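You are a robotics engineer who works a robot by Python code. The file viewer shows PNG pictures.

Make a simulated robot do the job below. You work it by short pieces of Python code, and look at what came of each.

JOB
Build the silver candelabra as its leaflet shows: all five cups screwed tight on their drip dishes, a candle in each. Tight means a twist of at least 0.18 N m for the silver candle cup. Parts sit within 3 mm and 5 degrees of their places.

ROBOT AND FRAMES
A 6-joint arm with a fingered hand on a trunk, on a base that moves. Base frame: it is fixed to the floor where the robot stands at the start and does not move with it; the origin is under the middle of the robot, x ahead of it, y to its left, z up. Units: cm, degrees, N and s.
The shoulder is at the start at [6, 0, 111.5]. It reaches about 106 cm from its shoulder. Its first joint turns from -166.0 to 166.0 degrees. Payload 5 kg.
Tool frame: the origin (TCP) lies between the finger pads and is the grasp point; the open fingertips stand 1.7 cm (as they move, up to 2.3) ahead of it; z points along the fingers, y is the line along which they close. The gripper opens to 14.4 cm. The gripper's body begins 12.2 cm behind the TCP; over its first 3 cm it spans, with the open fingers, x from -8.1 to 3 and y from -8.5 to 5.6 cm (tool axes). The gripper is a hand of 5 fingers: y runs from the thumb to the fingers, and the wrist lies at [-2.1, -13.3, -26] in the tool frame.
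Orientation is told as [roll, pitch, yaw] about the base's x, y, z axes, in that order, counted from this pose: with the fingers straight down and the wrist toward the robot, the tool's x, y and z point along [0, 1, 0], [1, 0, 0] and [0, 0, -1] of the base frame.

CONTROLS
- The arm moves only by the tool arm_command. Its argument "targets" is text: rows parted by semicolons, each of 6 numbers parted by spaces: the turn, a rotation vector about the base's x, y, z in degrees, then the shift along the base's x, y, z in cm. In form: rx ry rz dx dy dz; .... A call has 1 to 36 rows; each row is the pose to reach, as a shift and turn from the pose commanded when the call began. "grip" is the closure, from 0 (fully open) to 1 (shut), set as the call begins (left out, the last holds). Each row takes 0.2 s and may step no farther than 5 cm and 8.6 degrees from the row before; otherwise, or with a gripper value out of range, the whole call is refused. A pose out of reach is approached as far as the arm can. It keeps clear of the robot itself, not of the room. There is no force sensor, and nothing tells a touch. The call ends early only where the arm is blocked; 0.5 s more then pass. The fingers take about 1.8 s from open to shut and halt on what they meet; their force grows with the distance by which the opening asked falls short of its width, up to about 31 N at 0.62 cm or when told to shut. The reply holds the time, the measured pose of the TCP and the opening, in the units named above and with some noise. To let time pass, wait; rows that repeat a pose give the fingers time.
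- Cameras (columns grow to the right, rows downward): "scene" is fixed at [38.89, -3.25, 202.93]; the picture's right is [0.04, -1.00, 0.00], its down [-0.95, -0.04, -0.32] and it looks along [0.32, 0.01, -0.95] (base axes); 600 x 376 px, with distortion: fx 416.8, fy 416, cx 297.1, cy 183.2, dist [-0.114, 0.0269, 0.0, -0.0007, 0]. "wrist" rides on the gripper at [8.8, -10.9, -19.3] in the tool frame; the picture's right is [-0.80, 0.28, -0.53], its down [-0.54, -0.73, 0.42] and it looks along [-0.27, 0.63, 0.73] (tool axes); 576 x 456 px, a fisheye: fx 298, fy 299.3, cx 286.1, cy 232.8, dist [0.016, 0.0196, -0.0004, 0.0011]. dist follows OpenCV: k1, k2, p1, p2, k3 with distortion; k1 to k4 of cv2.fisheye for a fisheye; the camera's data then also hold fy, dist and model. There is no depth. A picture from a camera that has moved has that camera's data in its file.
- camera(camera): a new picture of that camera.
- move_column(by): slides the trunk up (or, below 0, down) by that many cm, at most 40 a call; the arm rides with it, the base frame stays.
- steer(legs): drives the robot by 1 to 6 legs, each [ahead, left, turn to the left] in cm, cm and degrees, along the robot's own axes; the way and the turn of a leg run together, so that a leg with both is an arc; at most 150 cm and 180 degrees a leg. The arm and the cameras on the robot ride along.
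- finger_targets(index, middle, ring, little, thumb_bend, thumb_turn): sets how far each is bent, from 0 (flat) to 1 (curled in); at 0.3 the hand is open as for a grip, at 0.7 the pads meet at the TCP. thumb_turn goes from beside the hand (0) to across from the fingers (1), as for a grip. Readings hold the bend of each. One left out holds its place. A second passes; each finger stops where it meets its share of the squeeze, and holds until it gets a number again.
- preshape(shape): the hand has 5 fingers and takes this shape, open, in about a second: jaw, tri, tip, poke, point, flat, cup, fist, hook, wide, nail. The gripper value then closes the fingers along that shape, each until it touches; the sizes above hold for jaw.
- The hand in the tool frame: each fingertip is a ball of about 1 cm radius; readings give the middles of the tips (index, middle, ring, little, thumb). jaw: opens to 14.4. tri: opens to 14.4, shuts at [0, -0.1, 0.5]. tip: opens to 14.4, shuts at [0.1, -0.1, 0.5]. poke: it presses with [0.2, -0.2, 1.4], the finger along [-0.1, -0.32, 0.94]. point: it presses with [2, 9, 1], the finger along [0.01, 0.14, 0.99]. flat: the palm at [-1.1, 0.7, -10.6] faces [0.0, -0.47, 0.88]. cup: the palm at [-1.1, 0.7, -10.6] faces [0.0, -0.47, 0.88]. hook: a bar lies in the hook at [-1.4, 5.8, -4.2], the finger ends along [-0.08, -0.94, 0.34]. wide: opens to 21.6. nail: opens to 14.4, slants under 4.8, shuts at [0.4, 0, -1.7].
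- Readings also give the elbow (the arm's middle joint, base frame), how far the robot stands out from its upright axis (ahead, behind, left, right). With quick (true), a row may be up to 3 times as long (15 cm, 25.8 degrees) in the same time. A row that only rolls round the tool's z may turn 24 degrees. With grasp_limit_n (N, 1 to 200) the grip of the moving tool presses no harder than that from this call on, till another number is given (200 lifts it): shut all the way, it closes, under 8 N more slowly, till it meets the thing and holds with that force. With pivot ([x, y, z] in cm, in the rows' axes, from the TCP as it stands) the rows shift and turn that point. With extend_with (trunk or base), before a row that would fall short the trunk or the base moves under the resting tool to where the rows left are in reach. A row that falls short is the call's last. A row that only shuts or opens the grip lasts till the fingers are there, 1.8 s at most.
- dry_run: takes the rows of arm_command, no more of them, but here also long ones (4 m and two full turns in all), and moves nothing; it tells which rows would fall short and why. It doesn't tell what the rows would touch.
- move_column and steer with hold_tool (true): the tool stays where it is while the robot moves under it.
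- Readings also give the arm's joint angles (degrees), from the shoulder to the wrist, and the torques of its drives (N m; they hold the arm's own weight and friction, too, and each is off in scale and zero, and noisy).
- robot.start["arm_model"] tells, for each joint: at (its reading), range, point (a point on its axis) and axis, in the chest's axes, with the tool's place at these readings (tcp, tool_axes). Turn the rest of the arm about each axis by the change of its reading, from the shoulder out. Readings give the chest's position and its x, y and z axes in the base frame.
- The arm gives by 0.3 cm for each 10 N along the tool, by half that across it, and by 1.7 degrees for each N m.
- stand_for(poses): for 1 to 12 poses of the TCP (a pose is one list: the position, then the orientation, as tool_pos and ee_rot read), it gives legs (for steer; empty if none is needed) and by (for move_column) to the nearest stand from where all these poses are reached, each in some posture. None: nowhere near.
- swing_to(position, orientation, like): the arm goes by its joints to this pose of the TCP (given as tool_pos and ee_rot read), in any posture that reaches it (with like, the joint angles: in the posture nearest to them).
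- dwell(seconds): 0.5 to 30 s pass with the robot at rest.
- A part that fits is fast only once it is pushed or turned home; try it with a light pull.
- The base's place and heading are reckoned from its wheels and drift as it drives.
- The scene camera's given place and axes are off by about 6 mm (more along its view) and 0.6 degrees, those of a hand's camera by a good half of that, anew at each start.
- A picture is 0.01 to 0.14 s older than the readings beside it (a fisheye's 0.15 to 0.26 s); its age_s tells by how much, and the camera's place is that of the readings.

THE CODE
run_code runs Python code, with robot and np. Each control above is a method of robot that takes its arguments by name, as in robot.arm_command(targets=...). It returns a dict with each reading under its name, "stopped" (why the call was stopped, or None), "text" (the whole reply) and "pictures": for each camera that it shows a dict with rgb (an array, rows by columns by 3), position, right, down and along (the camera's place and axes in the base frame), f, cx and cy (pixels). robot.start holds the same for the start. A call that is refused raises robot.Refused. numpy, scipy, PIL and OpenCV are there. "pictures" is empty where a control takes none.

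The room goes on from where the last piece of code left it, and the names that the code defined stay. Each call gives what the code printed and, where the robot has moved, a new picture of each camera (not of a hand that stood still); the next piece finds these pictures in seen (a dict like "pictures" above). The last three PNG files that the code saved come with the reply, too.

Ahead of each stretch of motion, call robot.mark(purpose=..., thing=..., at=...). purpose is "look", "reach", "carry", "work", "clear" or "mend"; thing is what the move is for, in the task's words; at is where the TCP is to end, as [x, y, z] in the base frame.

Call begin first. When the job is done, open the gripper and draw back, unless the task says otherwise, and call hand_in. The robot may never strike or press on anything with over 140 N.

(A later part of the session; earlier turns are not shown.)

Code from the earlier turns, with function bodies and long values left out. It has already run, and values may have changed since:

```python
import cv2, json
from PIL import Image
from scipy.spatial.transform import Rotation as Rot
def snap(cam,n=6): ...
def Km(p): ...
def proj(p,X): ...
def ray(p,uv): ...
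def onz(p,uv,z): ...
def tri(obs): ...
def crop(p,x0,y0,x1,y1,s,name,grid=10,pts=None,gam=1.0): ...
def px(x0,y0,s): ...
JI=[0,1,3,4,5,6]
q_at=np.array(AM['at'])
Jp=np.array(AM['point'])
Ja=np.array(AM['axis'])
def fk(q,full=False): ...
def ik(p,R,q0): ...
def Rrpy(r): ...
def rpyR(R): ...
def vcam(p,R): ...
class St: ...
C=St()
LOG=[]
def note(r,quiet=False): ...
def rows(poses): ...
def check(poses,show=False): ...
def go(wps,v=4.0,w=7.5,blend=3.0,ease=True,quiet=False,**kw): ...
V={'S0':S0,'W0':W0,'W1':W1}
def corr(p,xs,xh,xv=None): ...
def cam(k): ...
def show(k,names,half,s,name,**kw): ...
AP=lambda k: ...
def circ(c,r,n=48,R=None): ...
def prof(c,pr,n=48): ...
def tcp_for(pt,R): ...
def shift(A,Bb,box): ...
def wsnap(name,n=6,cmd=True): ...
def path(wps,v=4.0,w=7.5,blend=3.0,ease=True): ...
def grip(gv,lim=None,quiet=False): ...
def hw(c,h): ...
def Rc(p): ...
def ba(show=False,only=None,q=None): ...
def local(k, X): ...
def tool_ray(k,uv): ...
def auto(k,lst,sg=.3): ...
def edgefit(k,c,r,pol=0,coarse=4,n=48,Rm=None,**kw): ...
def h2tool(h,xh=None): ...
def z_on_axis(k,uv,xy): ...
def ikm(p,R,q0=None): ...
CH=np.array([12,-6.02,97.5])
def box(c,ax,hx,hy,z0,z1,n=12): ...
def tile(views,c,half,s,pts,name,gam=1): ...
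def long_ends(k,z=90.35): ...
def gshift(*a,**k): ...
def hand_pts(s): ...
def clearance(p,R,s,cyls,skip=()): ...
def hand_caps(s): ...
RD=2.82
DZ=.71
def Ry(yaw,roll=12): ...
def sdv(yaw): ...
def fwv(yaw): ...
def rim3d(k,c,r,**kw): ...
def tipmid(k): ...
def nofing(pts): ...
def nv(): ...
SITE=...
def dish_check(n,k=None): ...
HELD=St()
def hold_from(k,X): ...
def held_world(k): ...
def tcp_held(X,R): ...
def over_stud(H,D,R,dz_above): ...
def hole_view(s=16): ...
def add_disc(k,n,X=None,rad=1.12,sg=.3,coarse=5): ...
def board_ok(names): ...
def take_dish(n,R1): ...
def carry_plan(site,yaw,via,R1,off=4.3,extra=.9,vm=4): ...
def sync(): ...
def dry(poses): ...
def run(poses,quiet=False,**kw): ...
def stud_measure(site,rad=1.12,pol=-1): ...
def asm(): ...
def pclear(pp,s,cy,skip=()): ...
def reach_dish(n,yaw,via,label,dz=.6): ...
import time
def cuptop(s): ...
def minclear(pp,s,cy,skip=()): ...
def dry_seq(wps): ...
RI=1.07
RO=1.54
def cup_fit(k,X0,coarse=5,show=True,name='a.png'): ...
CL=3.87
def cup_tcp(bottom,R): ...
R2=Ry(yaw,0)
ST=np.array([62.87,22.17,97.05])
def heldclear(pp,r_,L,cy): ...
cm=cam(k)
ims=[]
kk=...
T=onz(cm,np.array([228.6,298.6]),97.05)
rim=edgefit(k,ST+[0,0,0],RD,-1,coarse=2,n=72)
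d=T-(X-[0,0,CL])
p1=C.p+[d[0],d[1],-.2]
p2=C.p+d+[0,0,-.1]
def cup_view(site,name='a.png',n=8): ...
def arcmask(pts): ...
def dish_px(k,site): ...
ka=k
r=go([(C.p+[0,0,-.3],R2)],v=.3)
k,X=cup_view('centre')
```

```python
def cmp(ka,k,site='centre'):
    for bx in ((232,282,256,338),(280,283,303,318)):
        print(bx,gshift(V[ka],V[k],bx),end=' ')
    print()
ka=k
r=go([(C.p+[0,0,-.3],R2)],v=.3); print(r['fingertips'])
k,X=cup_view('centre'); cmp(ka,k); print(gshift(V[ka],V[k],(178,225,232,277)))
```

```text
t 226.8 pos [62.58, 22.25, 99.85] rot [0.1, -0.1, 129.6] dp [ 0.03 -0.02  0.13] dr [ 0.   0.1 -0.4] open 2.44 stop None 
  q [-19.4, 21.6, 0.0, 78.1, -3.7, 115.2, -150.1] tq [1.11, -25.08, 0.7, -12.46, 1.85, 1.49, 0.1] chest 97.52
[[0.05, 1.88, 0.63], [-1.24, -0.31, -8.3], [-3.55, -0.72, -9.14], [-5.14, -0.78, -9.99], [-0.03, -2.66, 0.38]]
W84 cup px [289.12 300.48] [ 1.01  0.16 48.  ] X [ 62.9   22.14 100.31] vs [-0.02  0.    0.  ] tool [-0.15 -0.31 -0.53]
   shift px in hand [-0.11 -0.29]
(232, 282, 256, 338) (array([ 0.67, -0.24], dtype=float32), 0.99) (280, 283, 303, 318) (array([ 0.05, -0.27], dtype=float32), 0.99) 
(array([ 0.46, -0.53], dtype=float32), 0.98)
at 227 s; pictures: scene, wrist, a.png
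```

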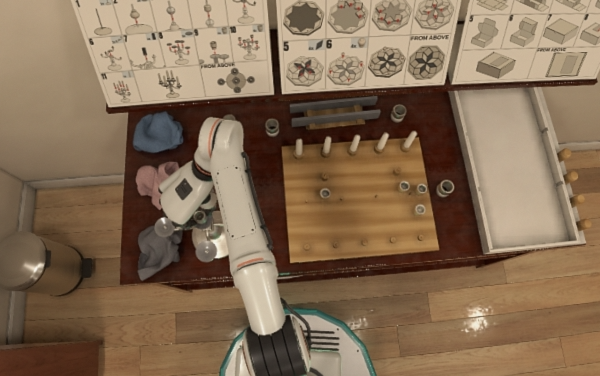

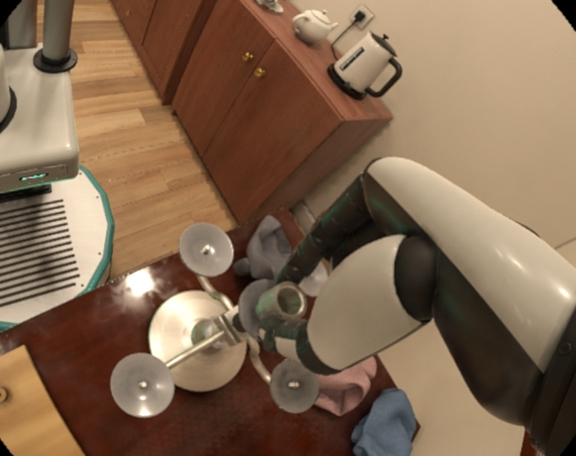

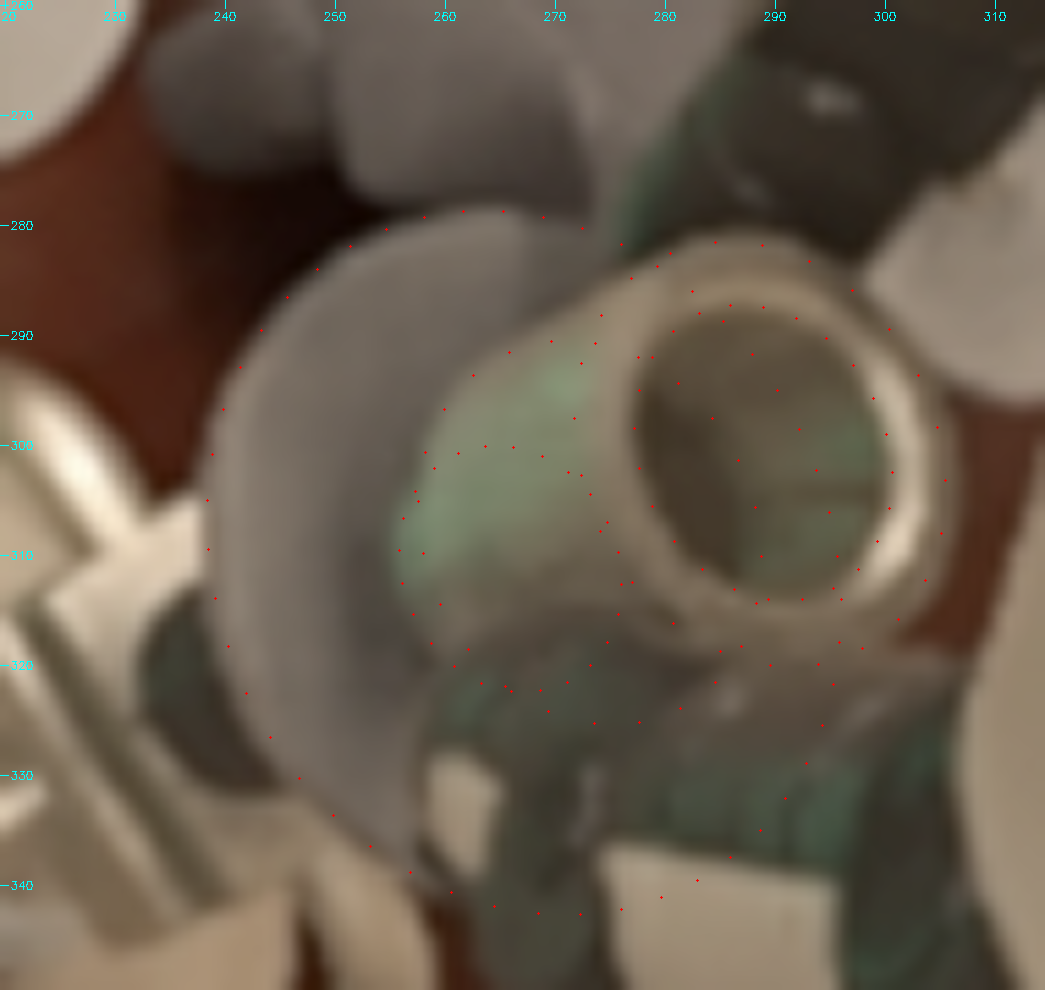

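```python
d=robot.dry_run(targets='0 0 0 0 0 0'); print(d.keys()); print(robot.camera(camera='wrist')['text'][:300])
print(len(LOG), LOG[-1].keys())
def frames(q):
    T=np.eye(4); Rs=[]; axs=[]; pts=[]
    for i in JI:
        pts.append(T[:3,:3]@Jp[i]+T[:3,3]+CH); axs.append(T[:3,:3]@Ja[i])
        R=Rot.from_rotvec(Ja[i]/np.linalg.norm(Ja[i])*np.radians(q[i]-q_at[i])).as_matrix()
        A=np.eye(4);A[:3,:3]=R;A[:3,3]=Jp[i]-R@Jp[i]; T=T@A; Rs.append(T[:3,:3].copy())
    return Rs,np.array(axs),np.array(pts)
def gfeat(q,i):
    Rs,axs,pts=frames(q); g=np.array([0,0,-1.])
    return np.r_[1,np.concatenate([[axs[i]@np.cross(Rs[j][:,k],g) for k in range(3)] for j in range(i,6)])]
Q=np.array([l['joint angles'] for l in LOG]); TQ=np.array([l['joint torques'] for l in LOG])[:,JI]
NFIT=len(LOG)-1
def gfit(idx):
    GM=[];SD=[]
    for i in range(6):
        A=np.array([gfeat(LOG[n]['joint angles'],i) for n in idx]); y=np.array([LOG[n]['joint torques'][JI[i]] for n in idx]); w=np.ones(len(y))
        for it in range(6):
            c=np.linalg.solve((A.T*w)@A+1e-4*np.eye(A.shape[1]),(A.T*w)@y); e=y-A@c; s=1.48*np.median(np.abs(e)); w=1/(1+(e/(2.5*s))**4)
        GM.append(c); SD.append(s)
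    return GM,np.array(SD)
FREE=list(range(NFIT)); GM,SD=gfit(FREE); print(SD.round(3))
def resid(l): return np.array([l['joint torques'][JI[i]]-gfeat(l['joint angles'],i)@GM[i] for i in range(6)])
for l in LOG[-14:]: print(l['time'],resid(l).round(2))
```

```text
dict_keys(['stopped', 'text', 'every row is in reach', 'fingertips at the last pose, as now bent (base frame)', 'pictures'])
taken
95 dict_keys(['stopped', 'time', 'tool_pos', 'ee_rot', 'opening', 'shape', 'bend', 'fingertips', 'joint angles', 'joint torques', 'elbow', "joints allow a turn about the tool's z of", 'trunk travel left (down, up)', 'robot x, y, heading', 'stands out', 'chest position', 'chest axes'])
[0.35  0.459 0.289 0.099 0.088 0.048]
193.7 [-0.04  0.18  0.05 -0.13  0.03 -0.  ]
198.8 [-0.31 -0.29  0.36 -0.05 -0.03  0.06]
200.5 [-0.1   0.56 -0.34  0.06  0.01 -0.01]
207.3 [ 0.16 -0.15  0.07 -0.05  0.14 -0.08]
208.9 [ 0.08 -0.61  0.17  0.07 -0.05 -0.01]
210.2 [ 0.77  0.26 -0.07 -0.17 -0.04 -0.07]
211.7 [-0.17  0.31 -0.69 -0.04 -0.07 -0.01]
216.5 [-0.04  0.27  0.5  -0.05 -0.03  0.11]
217.8 [-0.23  0.32  0.06 -0.02 -0.03  0.01]
218.6 [-0.02  0.11 -0.18  0.06 -0.01  0.05]
222.8 [ 0.12 -0.39 -0.03 -0.05  0.14  0.01]
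225.1 [ 0.49  0.49  0.02 -0.09  0.1  -0.06]
225.9 [ 0.27 -0.32 -0.01  0.   -0.1   0.04]
226.8 [ 0.15  1.16  1.25 -0.36 -0.38  0.04]
at 227 s; pictures: scene, wrist
```

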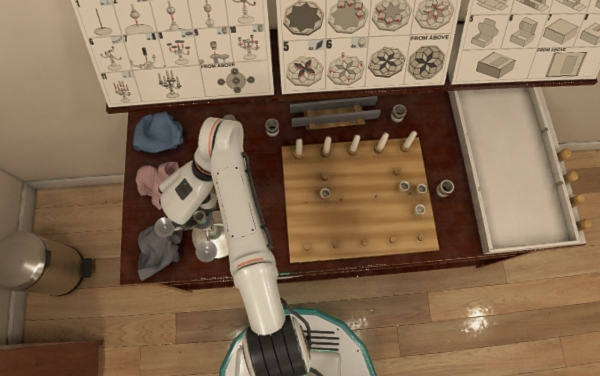

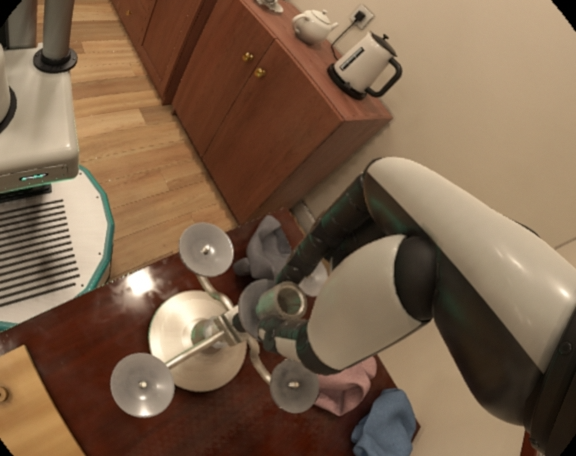

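```python
def wrench(ls,pt=None,show=True):
    l=ls[-1]; Rs,axs,pts=frames(l['joint angles']); T=fk(l['joint angles'])
    pt=T[:3,3]+T[:3,:3]@np.array([0,-.3,1.0]) if pt is None else pt
    J=np.array([np.r_[np.cross(a,(pt-c)/100),a] for a,c in zip(axs,pts)])
    e=np.mean([resid(x) for x in ls],0); W=np.diag(1/(SD**2/len(ls)+(SD*.25)**2))
    P=np.diag(1/np.array([20,20,20,.06,.06,1.])**2); Cv=np.linalg.inv(J.T@W@J+P); w=Cv@J.T@W@e
    if show: print('  on cup: F',w[:3].round(1),'Mz %.3f +- %.3f'%(w[5],Cv[5,5]**.5),'resid',e.round(2))
    return w
wrench(LOG[-1:])
def yaw_now(): return np.degrees(np.arctan2(C.R[1,1],C.R[0,1]))
def twist_pp(axis,dyaw,dz=0,w=8.0,shift=(0,0)):
    n=max(1,int(np.ceil(abs(dyaw)/w))); wts=np.r_[.5,np.ones(n-1),.5,.12,.01] if n>1 else np.array([.6,.34,.06])
    s=np.cumsum(wts)/wts.sum(); out=[]
    for x in s:
        Rz=Rot.from_euler('z',dyaw*x,degrees=True).as_matrix()
        a=np.r_[axis[:2],0]; out.append((a+Rz@(C.p-a)+[shift[0]*x,shift[1]*x,dz*x],Rz@C.R))
    return out
def stand_pose(k,names=('near','far','left','right','centre')):
    cm=cam(k); o={}
    for s in names:
        c=SITE[s]+[0,0,.42+DZ-.07]; u=proj(cm,c)[0]
        if not(25<u[0]<550 and 25<u[1]<430) or (u[0]>235 and 160<u[1]<410 and u[0]>235+max(0,260-u[1])): continue
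        try: f=edgefit(k,c,RD,0,coarse=5,n=72)
        except Exception as e: continue
        o[s]=(onz(cm,f[0],c[2])-c)[:2]; print('  ',s,o[s].round(2),np.round(f[1:],2),end=';')
    print(); return o
stand_pose(k)
AX=C.p+C.R@np.array([-.1,-.35,0]); print(AX,yaw_now())
robot.mark(purpose='work',thing='centre candle cup',at=C.p.tolist())
r=run(twist_pp(AX,-60,-.04)); wrench(LOG[-1:]); print(r['fingertips'])
k,X=cup_view('centre'); o=stand_pose(k)
```

```text
on cup: F [ 0.  -0.2 -3.1] Mz -0.094 +- 0.076 resid [ 0.15  1.16  1.25 -0.36 -0.38  0.04]
   near [ 0.13 -0.09] [ 1.01  0.17 71.  ];   right [0.05 0.07] [ 1.    0.16 68.  ];
[62.85372317 22.06669629 99.71894091] 130.0
t 229.1 pos [62.83, 22.51, 99.77] rot [0.2, 0.1, 69.7] dp [-0.05  0.08  0.09] dr [-0.   0.2 -0.3] open 2.45 stop None 
  q [-19.7, 0.3, 0.0, 104.9, 17.5, 63.8, -82.7] tq [1.26, -19.8, 0.38, -14.99, 1.48, -0.3, -0.02] chest 97.51
  on cup: F [-0.4 -1.6  0.4] Mz 0.055 +- 0.070 resid [ 0.33 -0.89  0.35 -0.33 -0.06 -0.08]
[[0.05, 1.88, 0.63], [-1.24, -0.31, -8.3], [-3.55, -0.72, -9.14], [-5.14, -0.78, -9.99], [-0.03, -2.66, 0.38]]
W85 cup px [288.87 300.32] [ 1.02  0.19 48.  ] X [ 62.84  22.1  100.26] vs [-0.03  0.03  0.  ] tool [-0.12 -0.31 -0.53]
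   shift px in hand [-0.36 -0.46]
   near [ 0.24 -0.11] [ 1.    0.23 65.  ];   left [0.24 0.02] [ 1.01  0.18 63.  ];
at 229 s; pictures: scene, wrist, a.png
```

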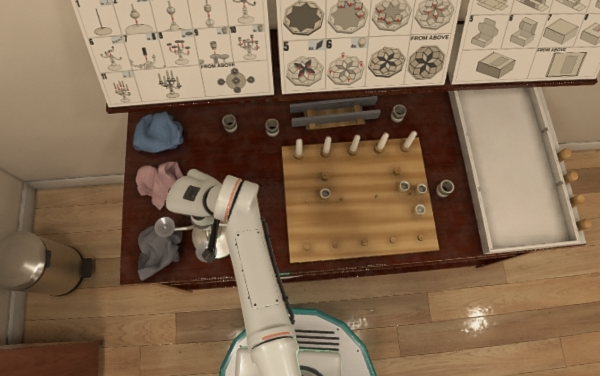

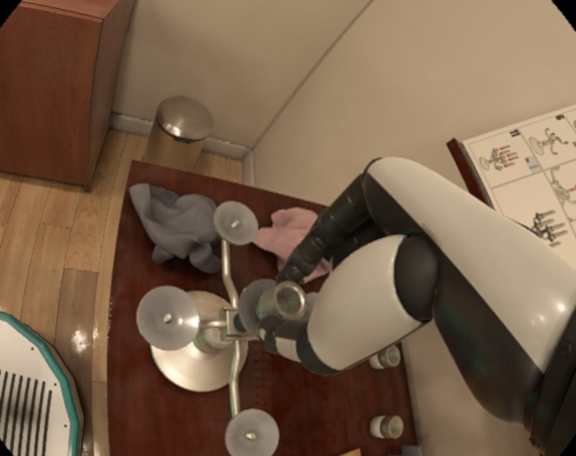

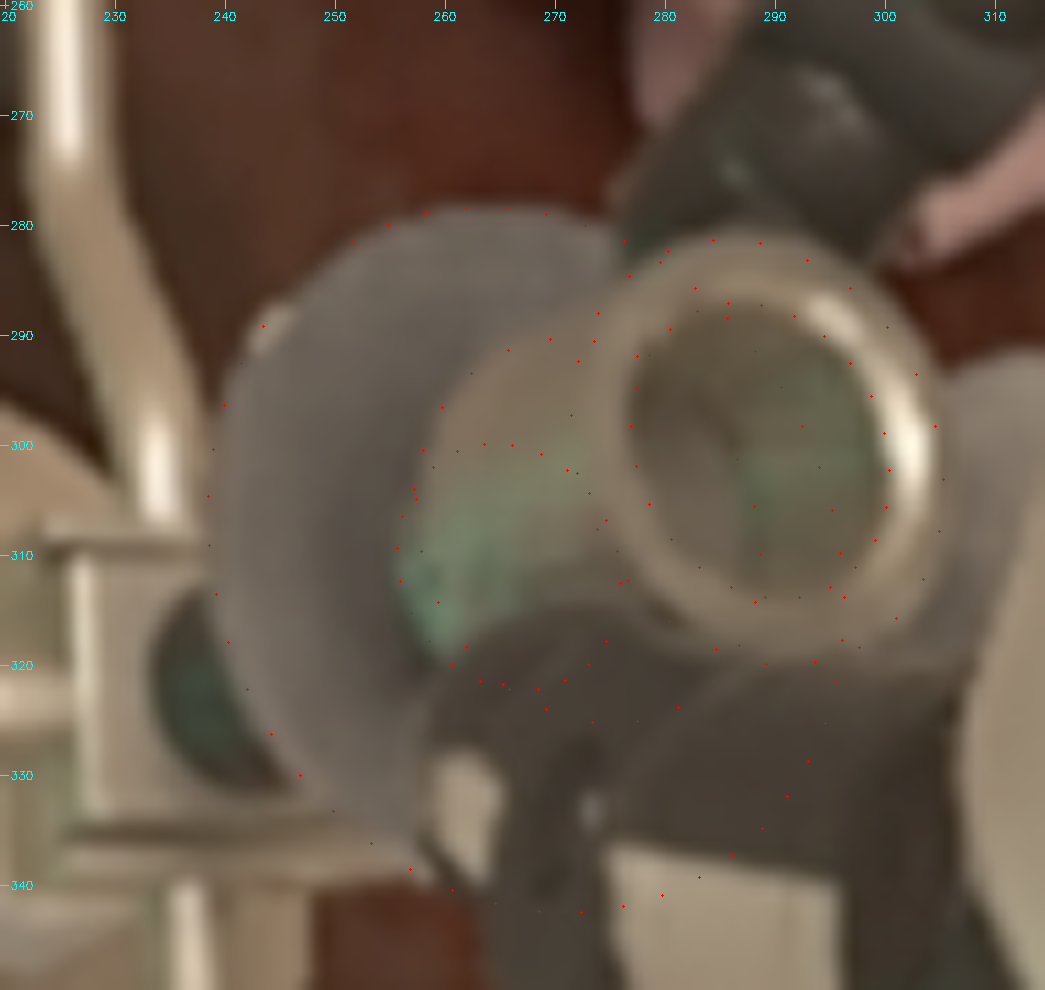

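```python
r=run(twist_pp(AX,-70,-.08)); wrench(LOG[-1:]); print(r['fingertips'][0],r['fingertips'][4])
k,X=cup_view('centre'); o=stand_pose(k); f=dish_px(k,'centre'); print(f)
```

```text
t 231.6 pos [63.09, 22.18, 99.74] rot [-0.1, -0.4, -0.3] dp [-0.11  0.01  0.14] dr [-0.1 -0.4 -0.3] open 2.48 stop None 
  q [-39.6, -5.8, 0.0, 111.5, -46.4, 56.7, 40.6] tq [3.07, -16.07, 0.11, -14.26, -2.4, -0.54, -0.25] chest 97.55
  on cup: F [-0.9 -5.3 -1.7] Mz -0.066 +- 0.065 resid [ 2.13  1.57  1.94 -0.61  1.13 -0.32]
[0.05, 1.88, 0.63] [0.07, -2.65, 0.45]
W86 cup px [288.26 300.02] [ 1.02  0.14 46.  ] X [ 62.79  22.1  100.24] vs [0.01 0.1  0.  ] tool [-0.06 -0.31 -0.53]
   shift px in hand [-0.97 -0.76]
   near [ 0.16 -0.27] [ 1.01  0.2  69.  ];   left [ 0.14 -0.25] [ 1.    0.15 71.  ];
(array([266.86419334, 309.80362172]), np.float64(1.013147364029407), np.float64(0.22725530335990948), 29)
at 232 s; pictures: scene, wrist, a.png
```

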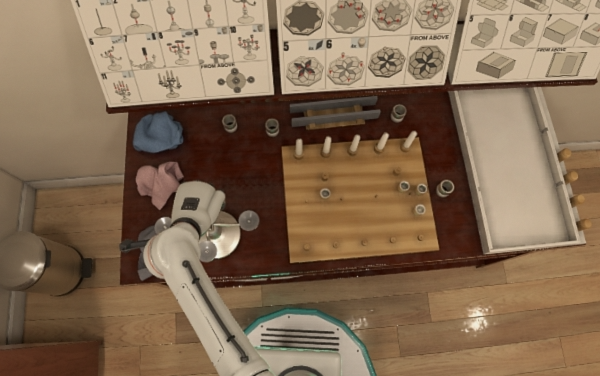

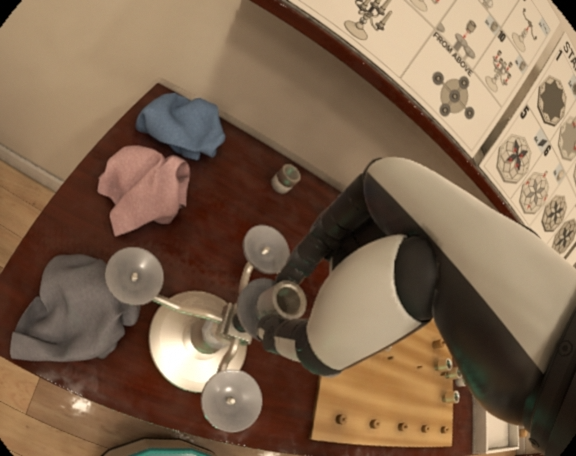

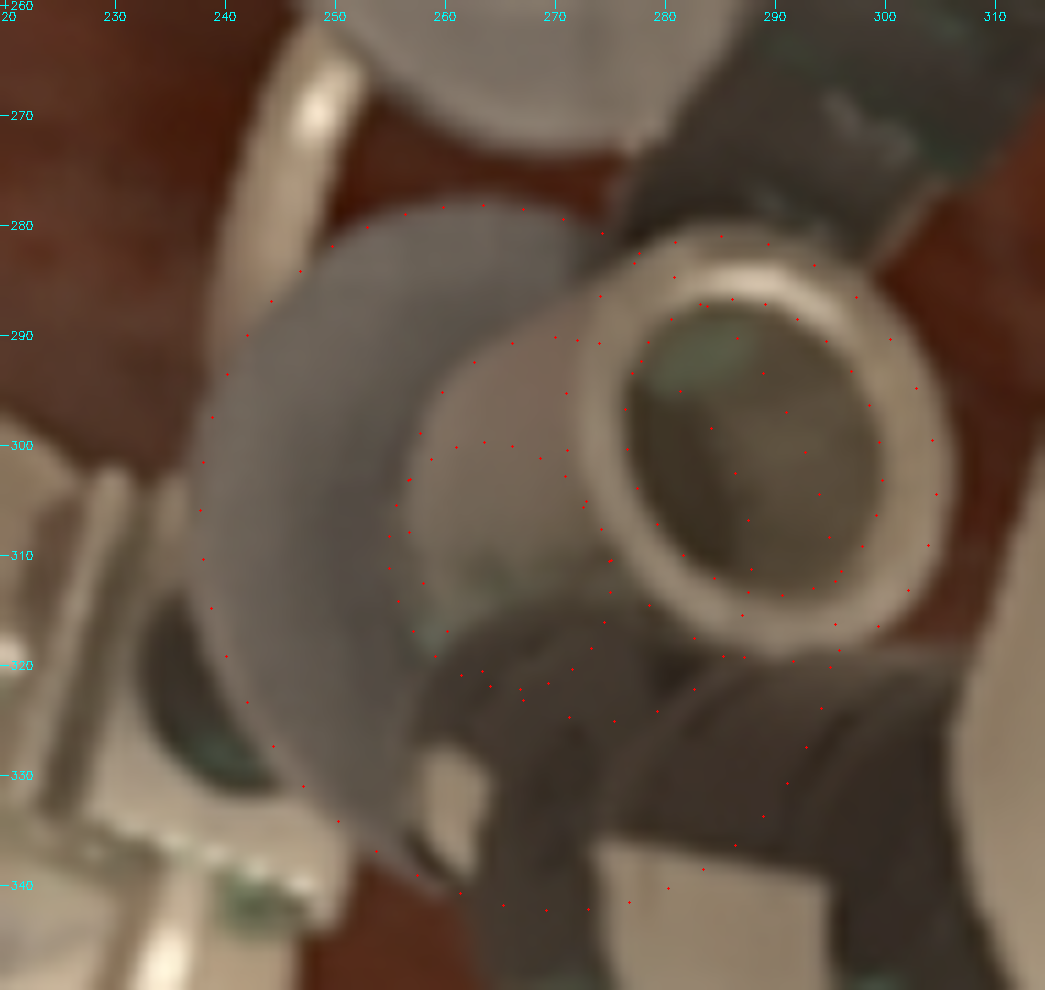

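```python
pp=twist_pp(AX,-70,-.04,shift=(.02,.16)); AX=AX+[.02,.16,0]
r=run(pp); wrench(LOG[-1:]); print(r['fingertips'][0],r['fingertips'][4], r["joints allow a turn about the tool's z of"])
k,X=cup_view('centre'); o=stand_pose(k); f=dish_px(k,'centre'); print(f)
```

```text
t 234.1 pos [63.16, 21.84, 99.63] rot [0.2, -0.3, -70.4] dp [ 0.07 -0.09  0.07] dr [-0.2 -0.3 -0.4] open 2.51 stop None 
  q [-46.0, 17.1, 0.0, 84.4, -72.8, 117.9, 78.5] tq [0.89, -23.0, 0.31, -12.07, -1.9, 0.42, -0.15] chest 97.55
  on cup: F [-2.8 -2.2 -3.8] Mz -0.029 +- 0.060 resid [-0.06  2.63  2.29  0.62  0.91 -0.21]
[0.05, 1.88, 0.63] [-0.06, -2.75, 0.37] [40.0, -210.0]
W87 cup px [289.55 301.04] [ 1.02  0.18 46.  ] X [ 62.74  22.17 100.16] vs [-0.03 -0.01  0.  ] tool [-0.2  -0.33 -0.53]
   shift px in hand [0.32 0.26]
   far [-0.18 -0.13] [ 1.    0.21 70.  ];   left [-0.12 -0.17] [ 1.    0.14 72.  ];
(array([269.17091857, 311.43285924]), np.float64(1.0371831666169393), np.float64(0.23023969708378067), 29)
at 234 s; pictures: scene, wrist, a.png
```

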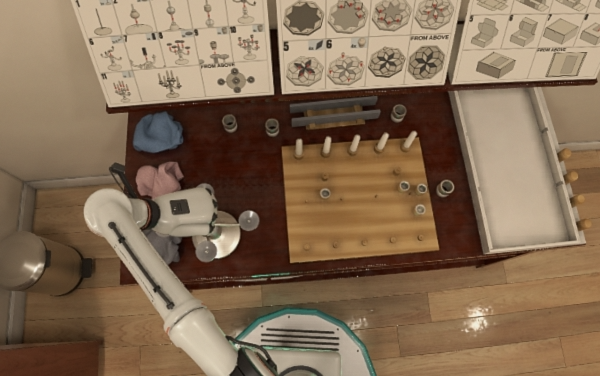

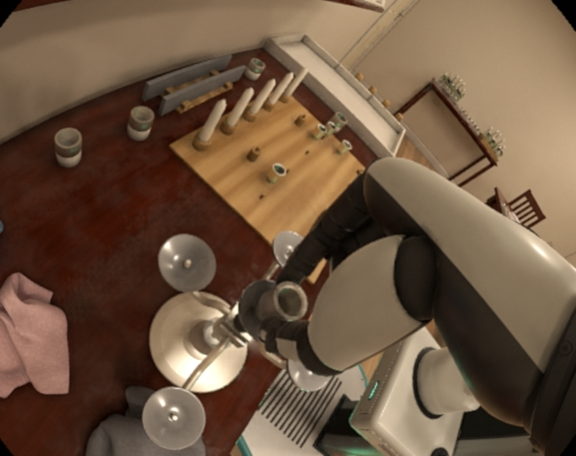

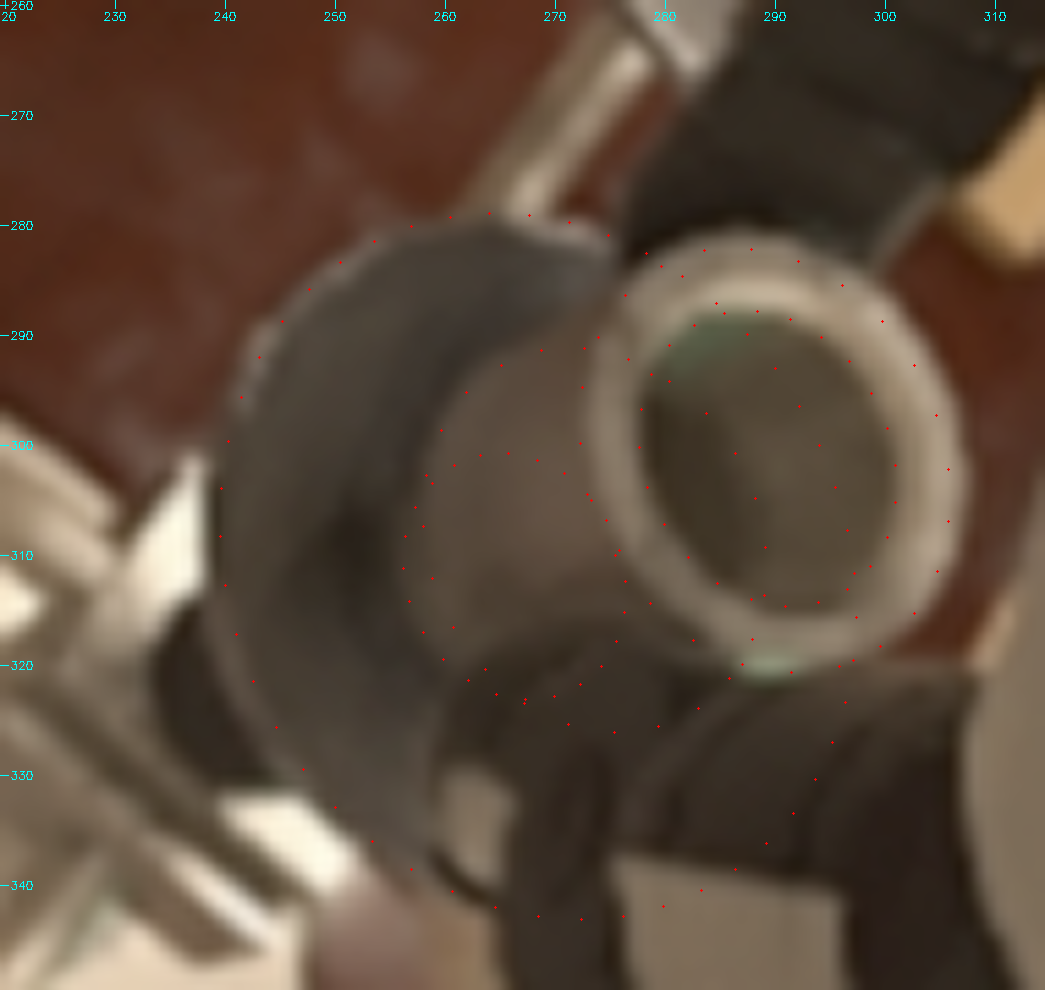

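```python
def roll_back(dyaw,p_end,w=20,gopen=.64):
    # open, roll round the tool's z, the small shift goes into the first and last rows
    r=grip(gopen,quiet=True); kk=nv(); wsnap(kk); FREE.append(len(LOG)-1)
    p0=C.p.copy(); R0=C.R.copy(); pm=np.r_[(p0[:2]+p_end[:2])/2,p0[2]]
    n=int(np.ceil((abs(dyaw)-16)/w)); ang=np.r_[8,8+(abs(dyaw)-16)*np.arange(1,n+1)/n,abs(dyaw)-.8,abs(dyaw)]*np.sign(dyaw)
    P=[pm]*(n+1)+[p_end,p_end]
    pp=[(p.copy(),Rot.from_euler('z',a,degrees=True).as_matrix()@R0) for p,a in zip(P,ang)]
    r=run(pp); FREE.append(len(LOG)-1)
    return kk
R0=Ry(130,0); pe=np.r_[62.87,22.10,C.p[2]+.1]-R0@np.array([-.1,-.35,0])
kk=roll_back(200,pe)
Xa,f=cup_fit(kk,np.array([62.8,22.15,100.2]),name='b.png')
time.sleep(0)
k=nv(); wsnap(k); X,f=cup_fit(k,np.array([62.8,22.15,100.2])); o=stand_pose(k); print(resid(LOG[-2]).round(2),resid(LOG[-1]).round(2))
```

```text
Traceback (most recent call last):
  File "code131", line 11, in <module>
    kk=roll_back(200,pe)
  File "code131", line 8, in roll_back
    r=run(pp); FREE.append(len(LOG)-1)
  File "code89", line 12, in run
    ok,t=dry(ch); assert ok,t
                         ^^
AssertionError: would fall short: row 11, 12, 13 (row 11: joint 5 at its end (1 is at the shoulder); short by 0.1 cm and 123.0 degrees; another posture of the arm reaches the last pose; with extend_with the robot looks for a place from which the
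at 236 s; pictures: scene, wrist
```

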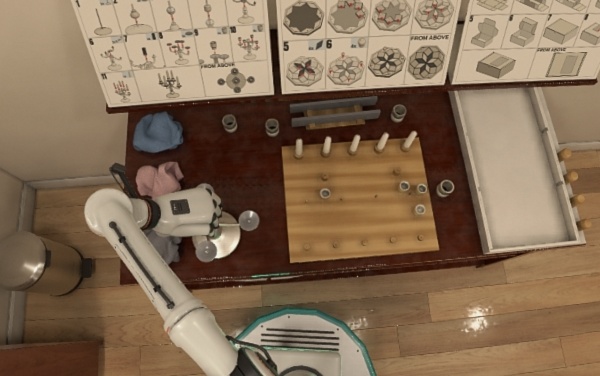

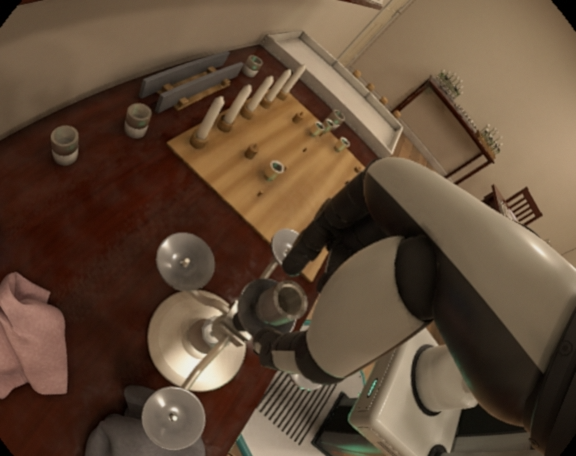

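```python
def rows(poses):
    out=[]; prev=np.zeros(3)
    for p,R in poses:
        rv=Rot.from_matrix(R@C.R.T).as_rotvec(degrees=True); a=np.linalg.norm(rv)
        if a>1e-6:
            alt=rv/a*(a-360)
            if np.linalg.norm(alt-prev)<np.linalg.norm(rv-prev): rv=alt
        prev=rv; out.append(' '.join('%.3f'%x for x in np.r_[rv,p-C.p]))
    return '; '.join(out)
def back_pp(dyaw,p_end,w=20):
    p0=C.p.copy(); R0=C.R.copy(); pm=np.r_[(p0[:2]+p_end[:2])/2,p0[2]]
    n=int(np.ceil((abs(dyaw)-16)/w)); ang=np.r_[8,8+(abs(dyaw)-16)*np.arange(1,n+1)/n,abs(dyaw)-.8,abs(dyaw)]*np.sign(dyaw)
    P=[pm]*(n+1)+[p_end,p_end]
    return [(p.copy(),Rot.from_euler('z',a,degrees=True).as_matrix()@R0) for p,a in zip(P,ang)]
kk='W88' if 'W88' in V else None
Xa,f=cup_fit(kk,np.array([62.8,22.15,100.2]),name='b.png'); print(resid(LOG[-1]).round(2))
pp=back_pp(200,pe); print(rows(pp)); r=run(pp); FREE.append(len(LOG)-1)
k=nv(); wsnap(k); X,f=cup_fit(k,np.array([62.8,22.15,100.2])); o=stand_pose(k); print(resid(LOG[-1]).round(2))
```

```text
W88 cup px [289.48 299.79] [ 1.01  0.18 47.  ] X [ 62.76  22.13 100.2 ] vs [-0.04 -0.02  0.  ] tool [-0.1  -0.31 -0.65]
[ 0.05  1.87  0.81  0.05 -0.02 -0.02]
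0.000 0.000 8.000 -0.259 0.186 0.000; 0.000 0.000 26.400 -0.259 0.186 0.000; 0.000 0.000 44.800 -0.259 0.186 0.000; 0.000 0.000 63.200 -0.259 0.186 0.000; 0.000 0.000 81.600 -0.259 0.186 0.000; 0.000 0.000 100.000 -0.259 0.186 0.000; 0.000 0.000 118.400 -0.259 0.186 0.000; 0.000 0.000 136.800 -0.259 0.186 0.000; 0.000 0.000 155.200 -0.259 0.186 0.000; 0.000 0.000 173.600 -0.259 0.186 0.000; 0.000 0.000 192.000 -0.259 0.186 0.000; 0.000 0.000 199.200 -0.519 0.372 0.100; 0.000 0.000 200.000 -0.519 0.372 0.100
t 239.4 pos [62.62, 22.28, 99.71] rot [-0.1, 0.1, 129.5] dp [ 0.05 -0.02  0.05] dr [-0.  -0.1 -0.5] open 5.28 stop None 
  q [-19.4, 21.6, 0.0, 78.2, -3.5, 114.7, -150.0] tq [0.56, -25.33, 0.11, -14.09, 2.09, 1.89, 0.09] chest 97.55
W89 cup px [289.03 299.79] [ 1.01  0.14 48.  ] X [ 62.88  22.21 100.2 ] vs [0.08 0.06 0.  ] tool [-0.12 -0.26 -0.54]
   near [ 0.06 -0.06] [ 1.01  0.15 71.  ];   right [-0.01  0.03] [ 1.01  0.15 67.  ];
[-0.39  0.9  -0.37 -0.12  0.03  0.03]
at 239 s; pictures: scene, wrist, b.png, a.png
```

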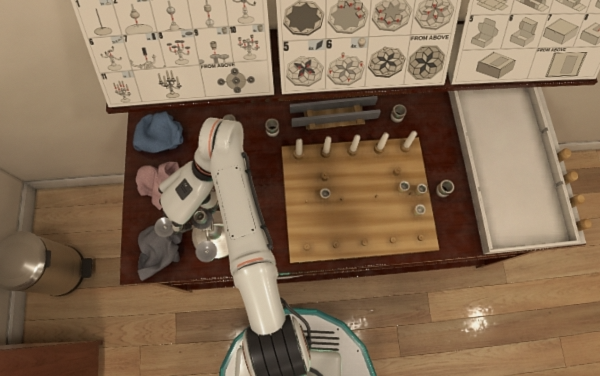

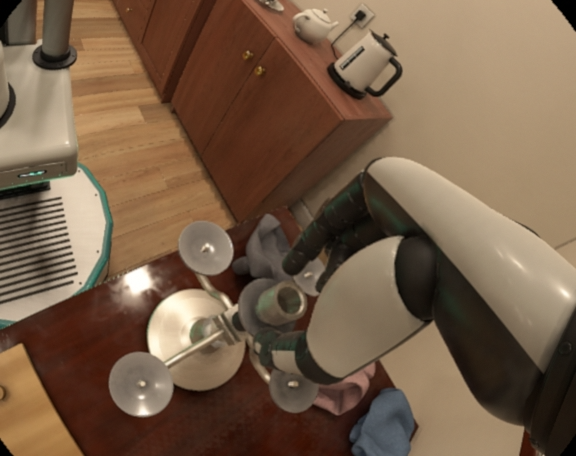

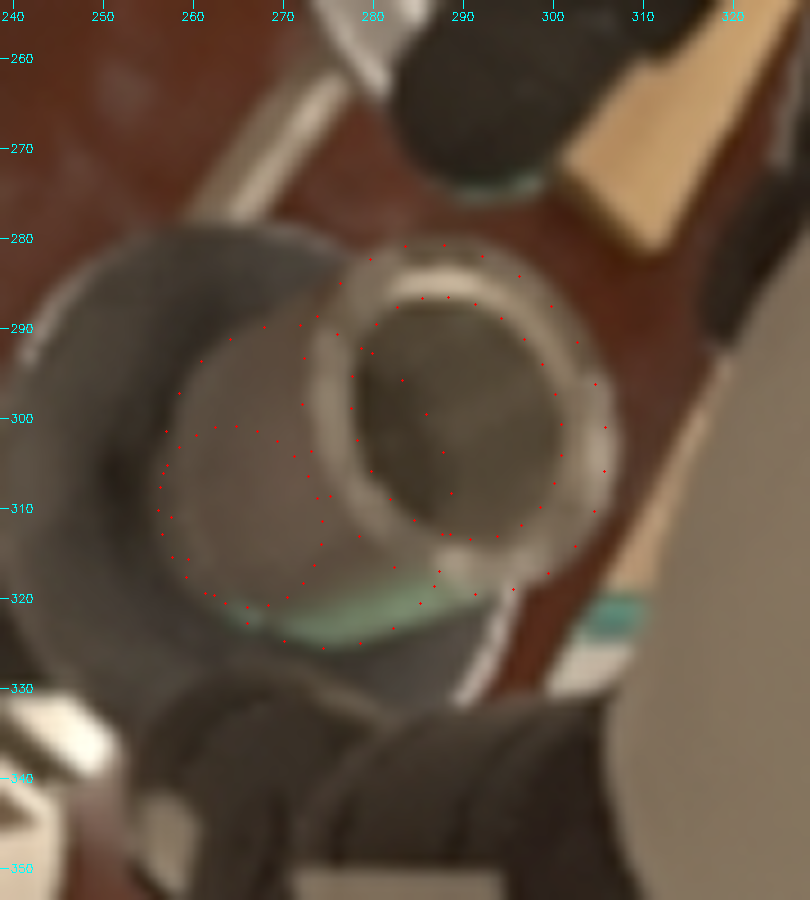

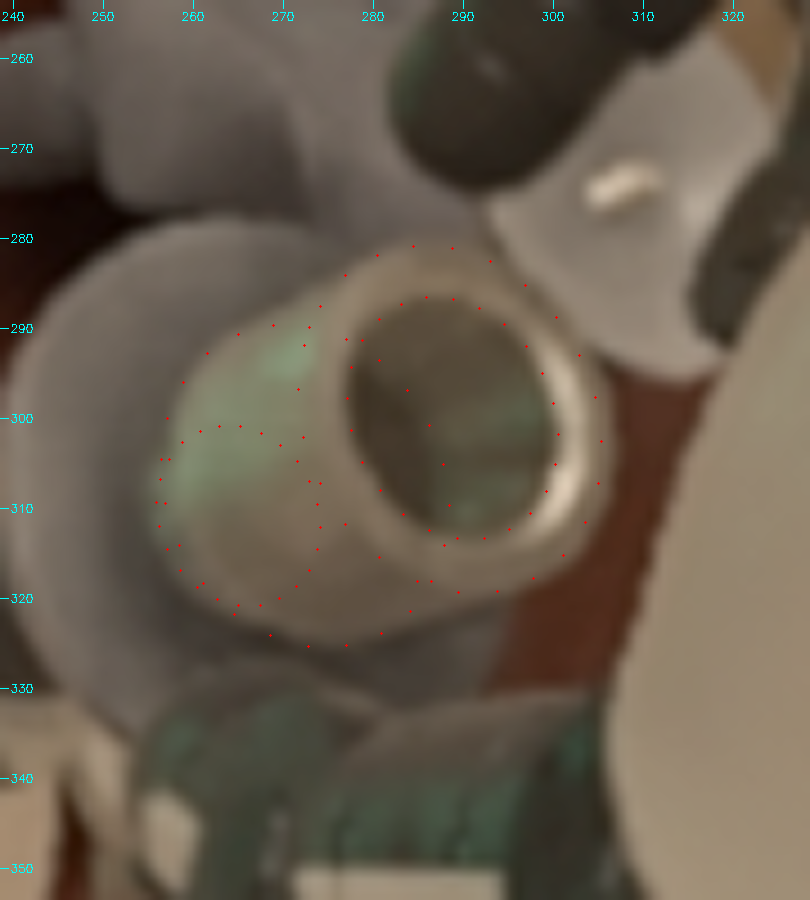

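```python
GM,SD=gfit(FREE)
def gap_px(ka,kb):
    a=gshift(V[ka],V[kb],(232,282,254,330))[0]; b=gshift(V[ka],V[kb],(277,287,302,313))[0]; print(ka,kb,'dish',a,'cup',b,'cup-dish',b-a)
gap_px('W84','W89'); gap_px('W83','W84')
print('1 cm down in px',proj(cam('W89'),X-[0,0,1])-proj(cam('W89'),X))
r=grip(1.0,12); wrench(LOG[-1:]); print(r['fingertips'][0],r['fingertips'][4])
AX=C.p+C.R@np.array([-.08,-.33,0]); print(AX)
r=run(twist_pp(AX,-65,-.06)); wrench(LOG[-1:]); print(r['fingertips'][0],r['fingertips'][4])
k,X=cup_view('centre'); o=stand_pose(k)
```

```text
W84 W89 dish [-0.23 -1.16] cup [-0.02 -0.64] cup-dish [0.21000001 0.52      ]
W83 W84 dish [ 0.63 -0.23] cup [ 0.04 -0.3 ] cup-dish [-0.59       -0.07000001]
1 cm down in px [[-6.81350831  3.13842431]]
t 241.3 pos [62.58, 22.25, 99.7] rot [0.2, 0.1, 129.4] dp [ 0.01 -0.05  0.04] dr [-0.2  0.1 -0.6] open 2.32 stop None 
  q [-19.4, 21.7, 0.0, 78.2, -3.6, 114.8, -149.9] tq [0.09, -26.69, 0.19, -14.05, 2.5, 1.93, -0.02] chest 97.55
  on cup: F [0.1 1.1 0.8] Mz 0.090 +- 0.074 resid [-0.85 -0.69 -0.34  0.3   0.07 -0.08]
[0.08, 1.93, 0.6] [0.05, -2.7, 0.47]
[62.84182336 22.10246514 99.65894091]
t 244.2 pos [62.82, 22.49, 99.64] rot [-0.1, 0.1, 64.9] dp [-0.09  0.05  0.04] dr [-0.1 -0.  -0.1] open 2.41 stop None 
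  q [-20.6, -1.4, 0.0, 107.1, 16.9, 59.3, -75.9] tq [1.83, -18.4, 0.02, -16.06, 1.38, -0.42, 0.05] chest 97.55
  on cup: F [-0.4 -1.6  0.8] Mz -0.014 +- 0.068 resid [ 0.9   0.26 -0.4  -0.25  0.09 -0.02]
[0.11, 2.1, 0.61] [-0.02, -2.66, 0.43]
W90 cup px [289.95 299.16] [ 1.02  0.17 48.  ] X [ 62.94  22.17 100.18] vs [0.08 0.13 0.  ] tool [-0.18 -0.17 -0.53]
   shift px in hand [ 0.72 -1.62]
   near [ 0.26 -0.22] [ 1.    0.21 60.  ];   left [0.03 0.05] [ 1.01  0.17 63.  ];
at 244 s; pictures: scene, wrist, a.png
```

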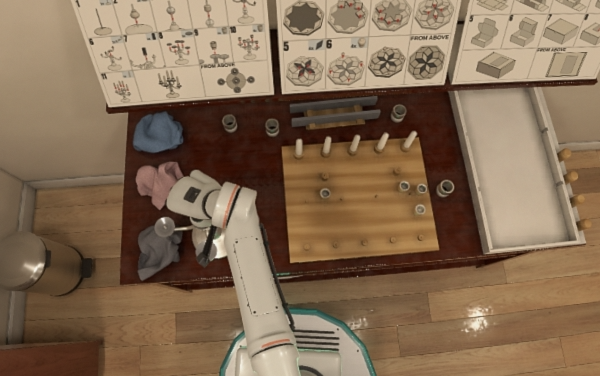

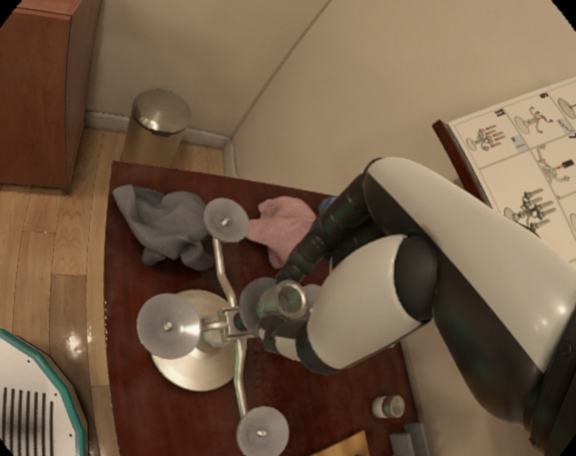

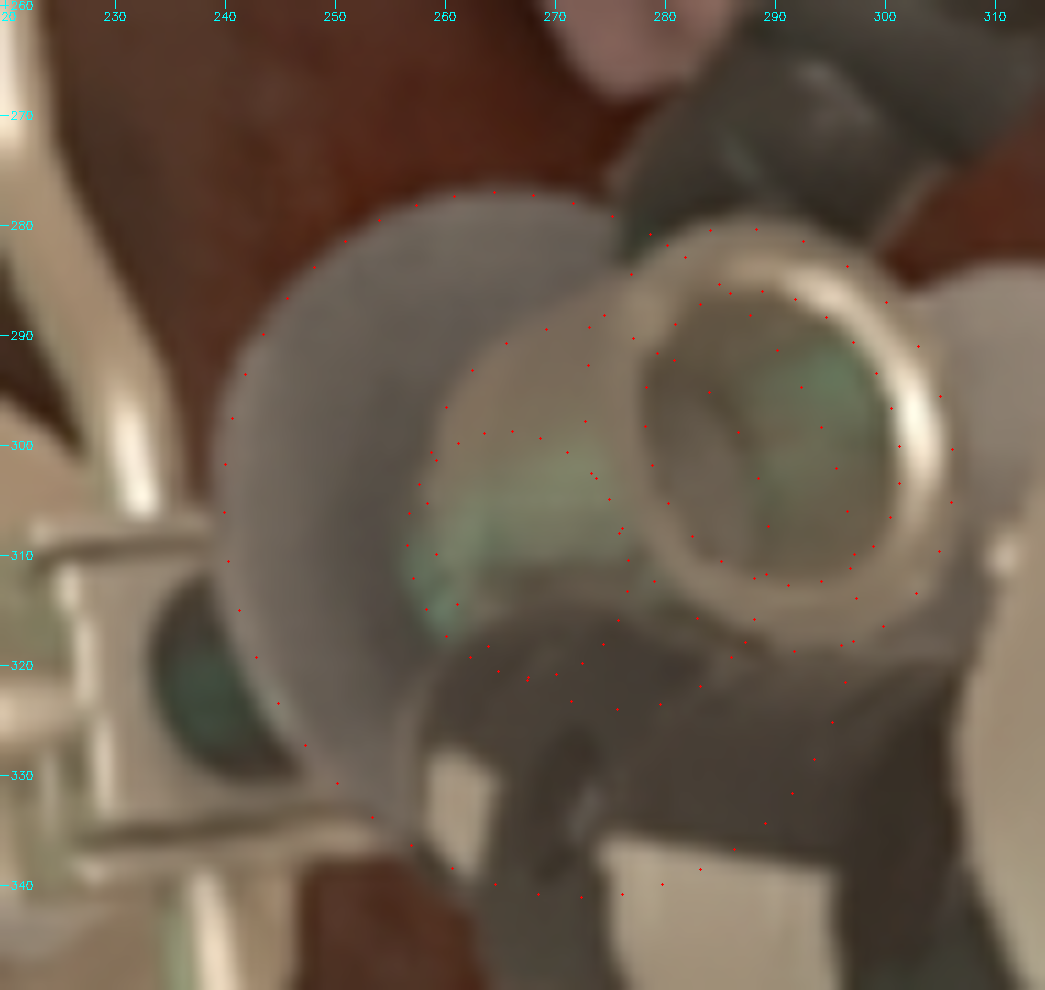

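```python
pp=twist_pp(AX,-70,-.08,shift=(.02,.15)); AX=AX+[.02,.15,0]
r=run(pp); wrench(LOG[-1:]); print(r['fingertips'][0],r['fingertips'][4])
k,X=cup_view('centre'); o=stand_pose(k)
```

```text
t 247.6 pos [63.26, 22.48, 99.53] rot [-0.1, -0.2, -5.2] dp [0.06 0.18 0.01] dr [-0.1 -0.2 -0.2] open 2.48 stop None 
  q [-40.9, -4.4, 0.0, 110.3, -50.0, 60.5, 46.0] tq [1.51, -15.89, -0.2, -15.28, -1.82, -1.63, 0.08] chest 97.55
  on cup: F [ 1.7  0.6 -2.9] Mz 0.010 +- 0.061 resid [ 0.58  1.81  0.61  0.15 -0.11  0.01]
[0.07, 1.96, 0.63] [0.14, -2.68, 0.45]
W91 cup px [290.81 300.34] [ 1.02  0.17 47.  ] X [ 62.92  22.11 100.06] vs [ 0.09 -0.13  0.  ] tool [-0.28 -0.22 -0.53]
   shift px in hand [ 1.58 -0.44]
   left [-0.   -0.12] [ 1.01  0.18 72.  ];
at 248 s; pictures: scene, wrist, a.png
```

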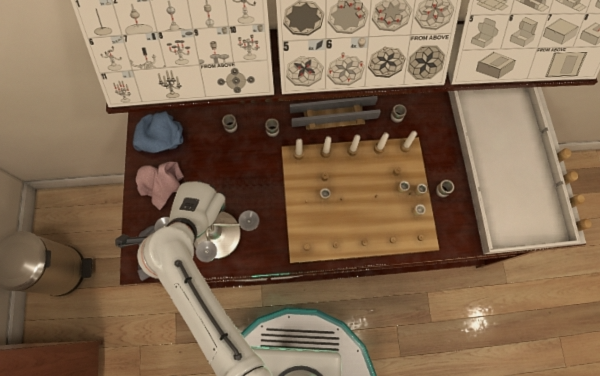

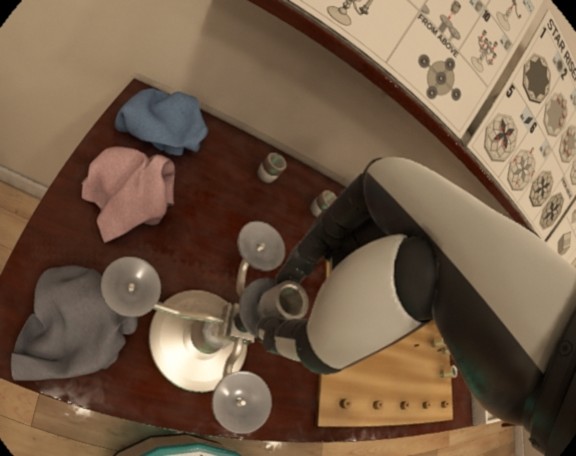

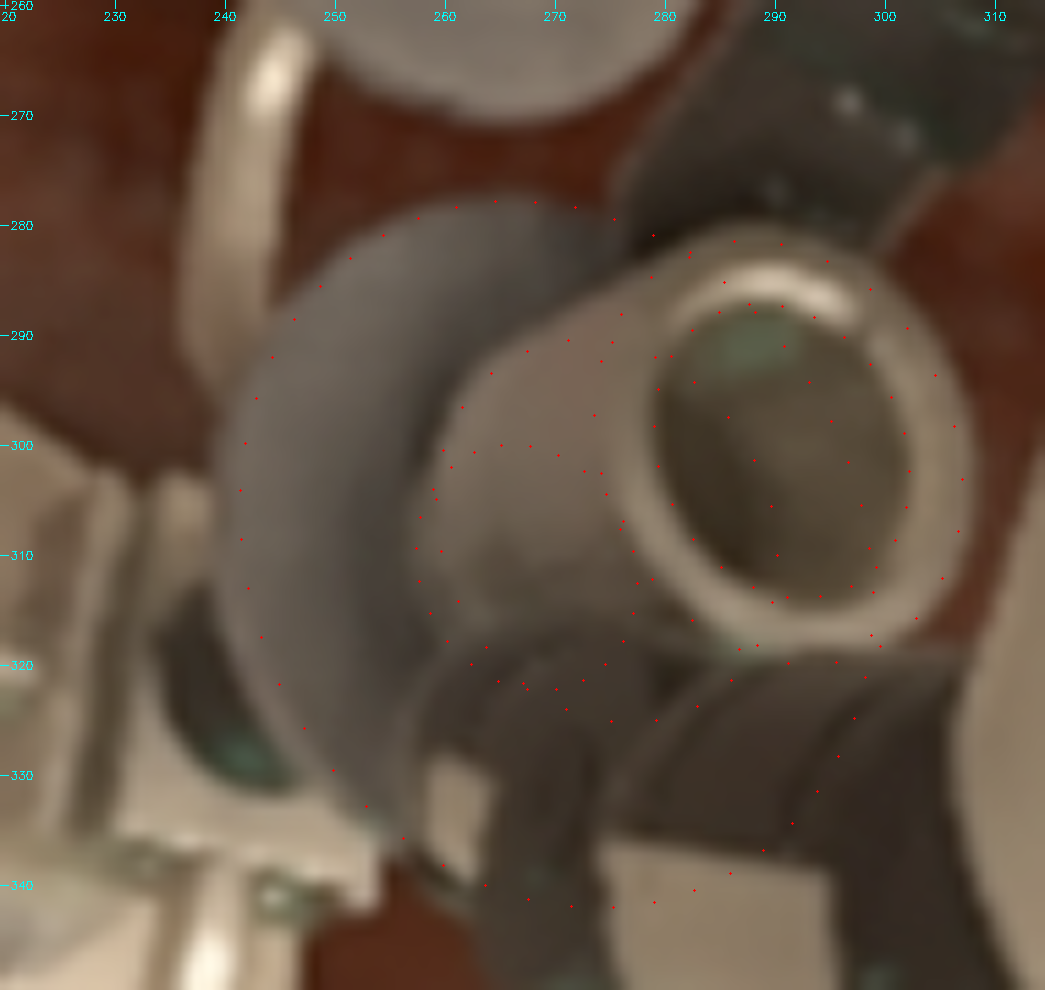

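```python
ka=k
pp=twist_pp(AX,-65,+.28,shift=(.03,.05)); AX=AX+[.03,.05,0]
r=run(pp); wrench(LOG[-1:]); print(r['fingertips'][0],r['fingertips'][4])
k,X=cup_view('centre'); o=stand_pose(k); gap_px('W87',k); gap_px('W88',k)
```

```text
t 251.1 pos [63.04, 22.02, 99.72] rot [-0.2, 0.0, -70.2] dp [-0.04  0.   -0.08] dr [-0.1  0.2 -0.2] open 2.22 stop None 
  q [-45.9, 17.3, 0.0, 84.0, -72.6, 118.0, 78.0] tq [0.14, -27.16, 0.01, -13.7, -2.51, -0.03, 0.0] chest 97.5
  on cup: F [-2.7 -0.9  3.3] Mz -0.012 +- 0.057 resid [-0.8  -2.58  0.31 -0.03  0.46 -0.06]
[0.07, 1.96, 0.63] [0.11, -2.62, 0.35]
W92 cup px [289.82 300.49] [ 1.01  0.19 45.  ] X [ 62.73  22.22 100.3 ] vs [-0.02 -0.06  0.  ] tool [-0.2  -0.28 -0.53]
   shift px in hand [ 0.58 -0.29]
   far [-0.21 -0.05] [ 1.01  0.21 70.  ];   left [-0.37 -0.17] [ 1.01  0.12 72.  ];
W87 W92 dish [ 0.48 -1.1 ] cup [ 0.47 -0.24] cup-dish [-0.00999999  0.86      ]
W88 W92 dish [1.13 0.33] cup [0.75 0.76] cup-dish [-0.38        0.42999998]
at 251 s; pictures: scene, wrist, a.png
```

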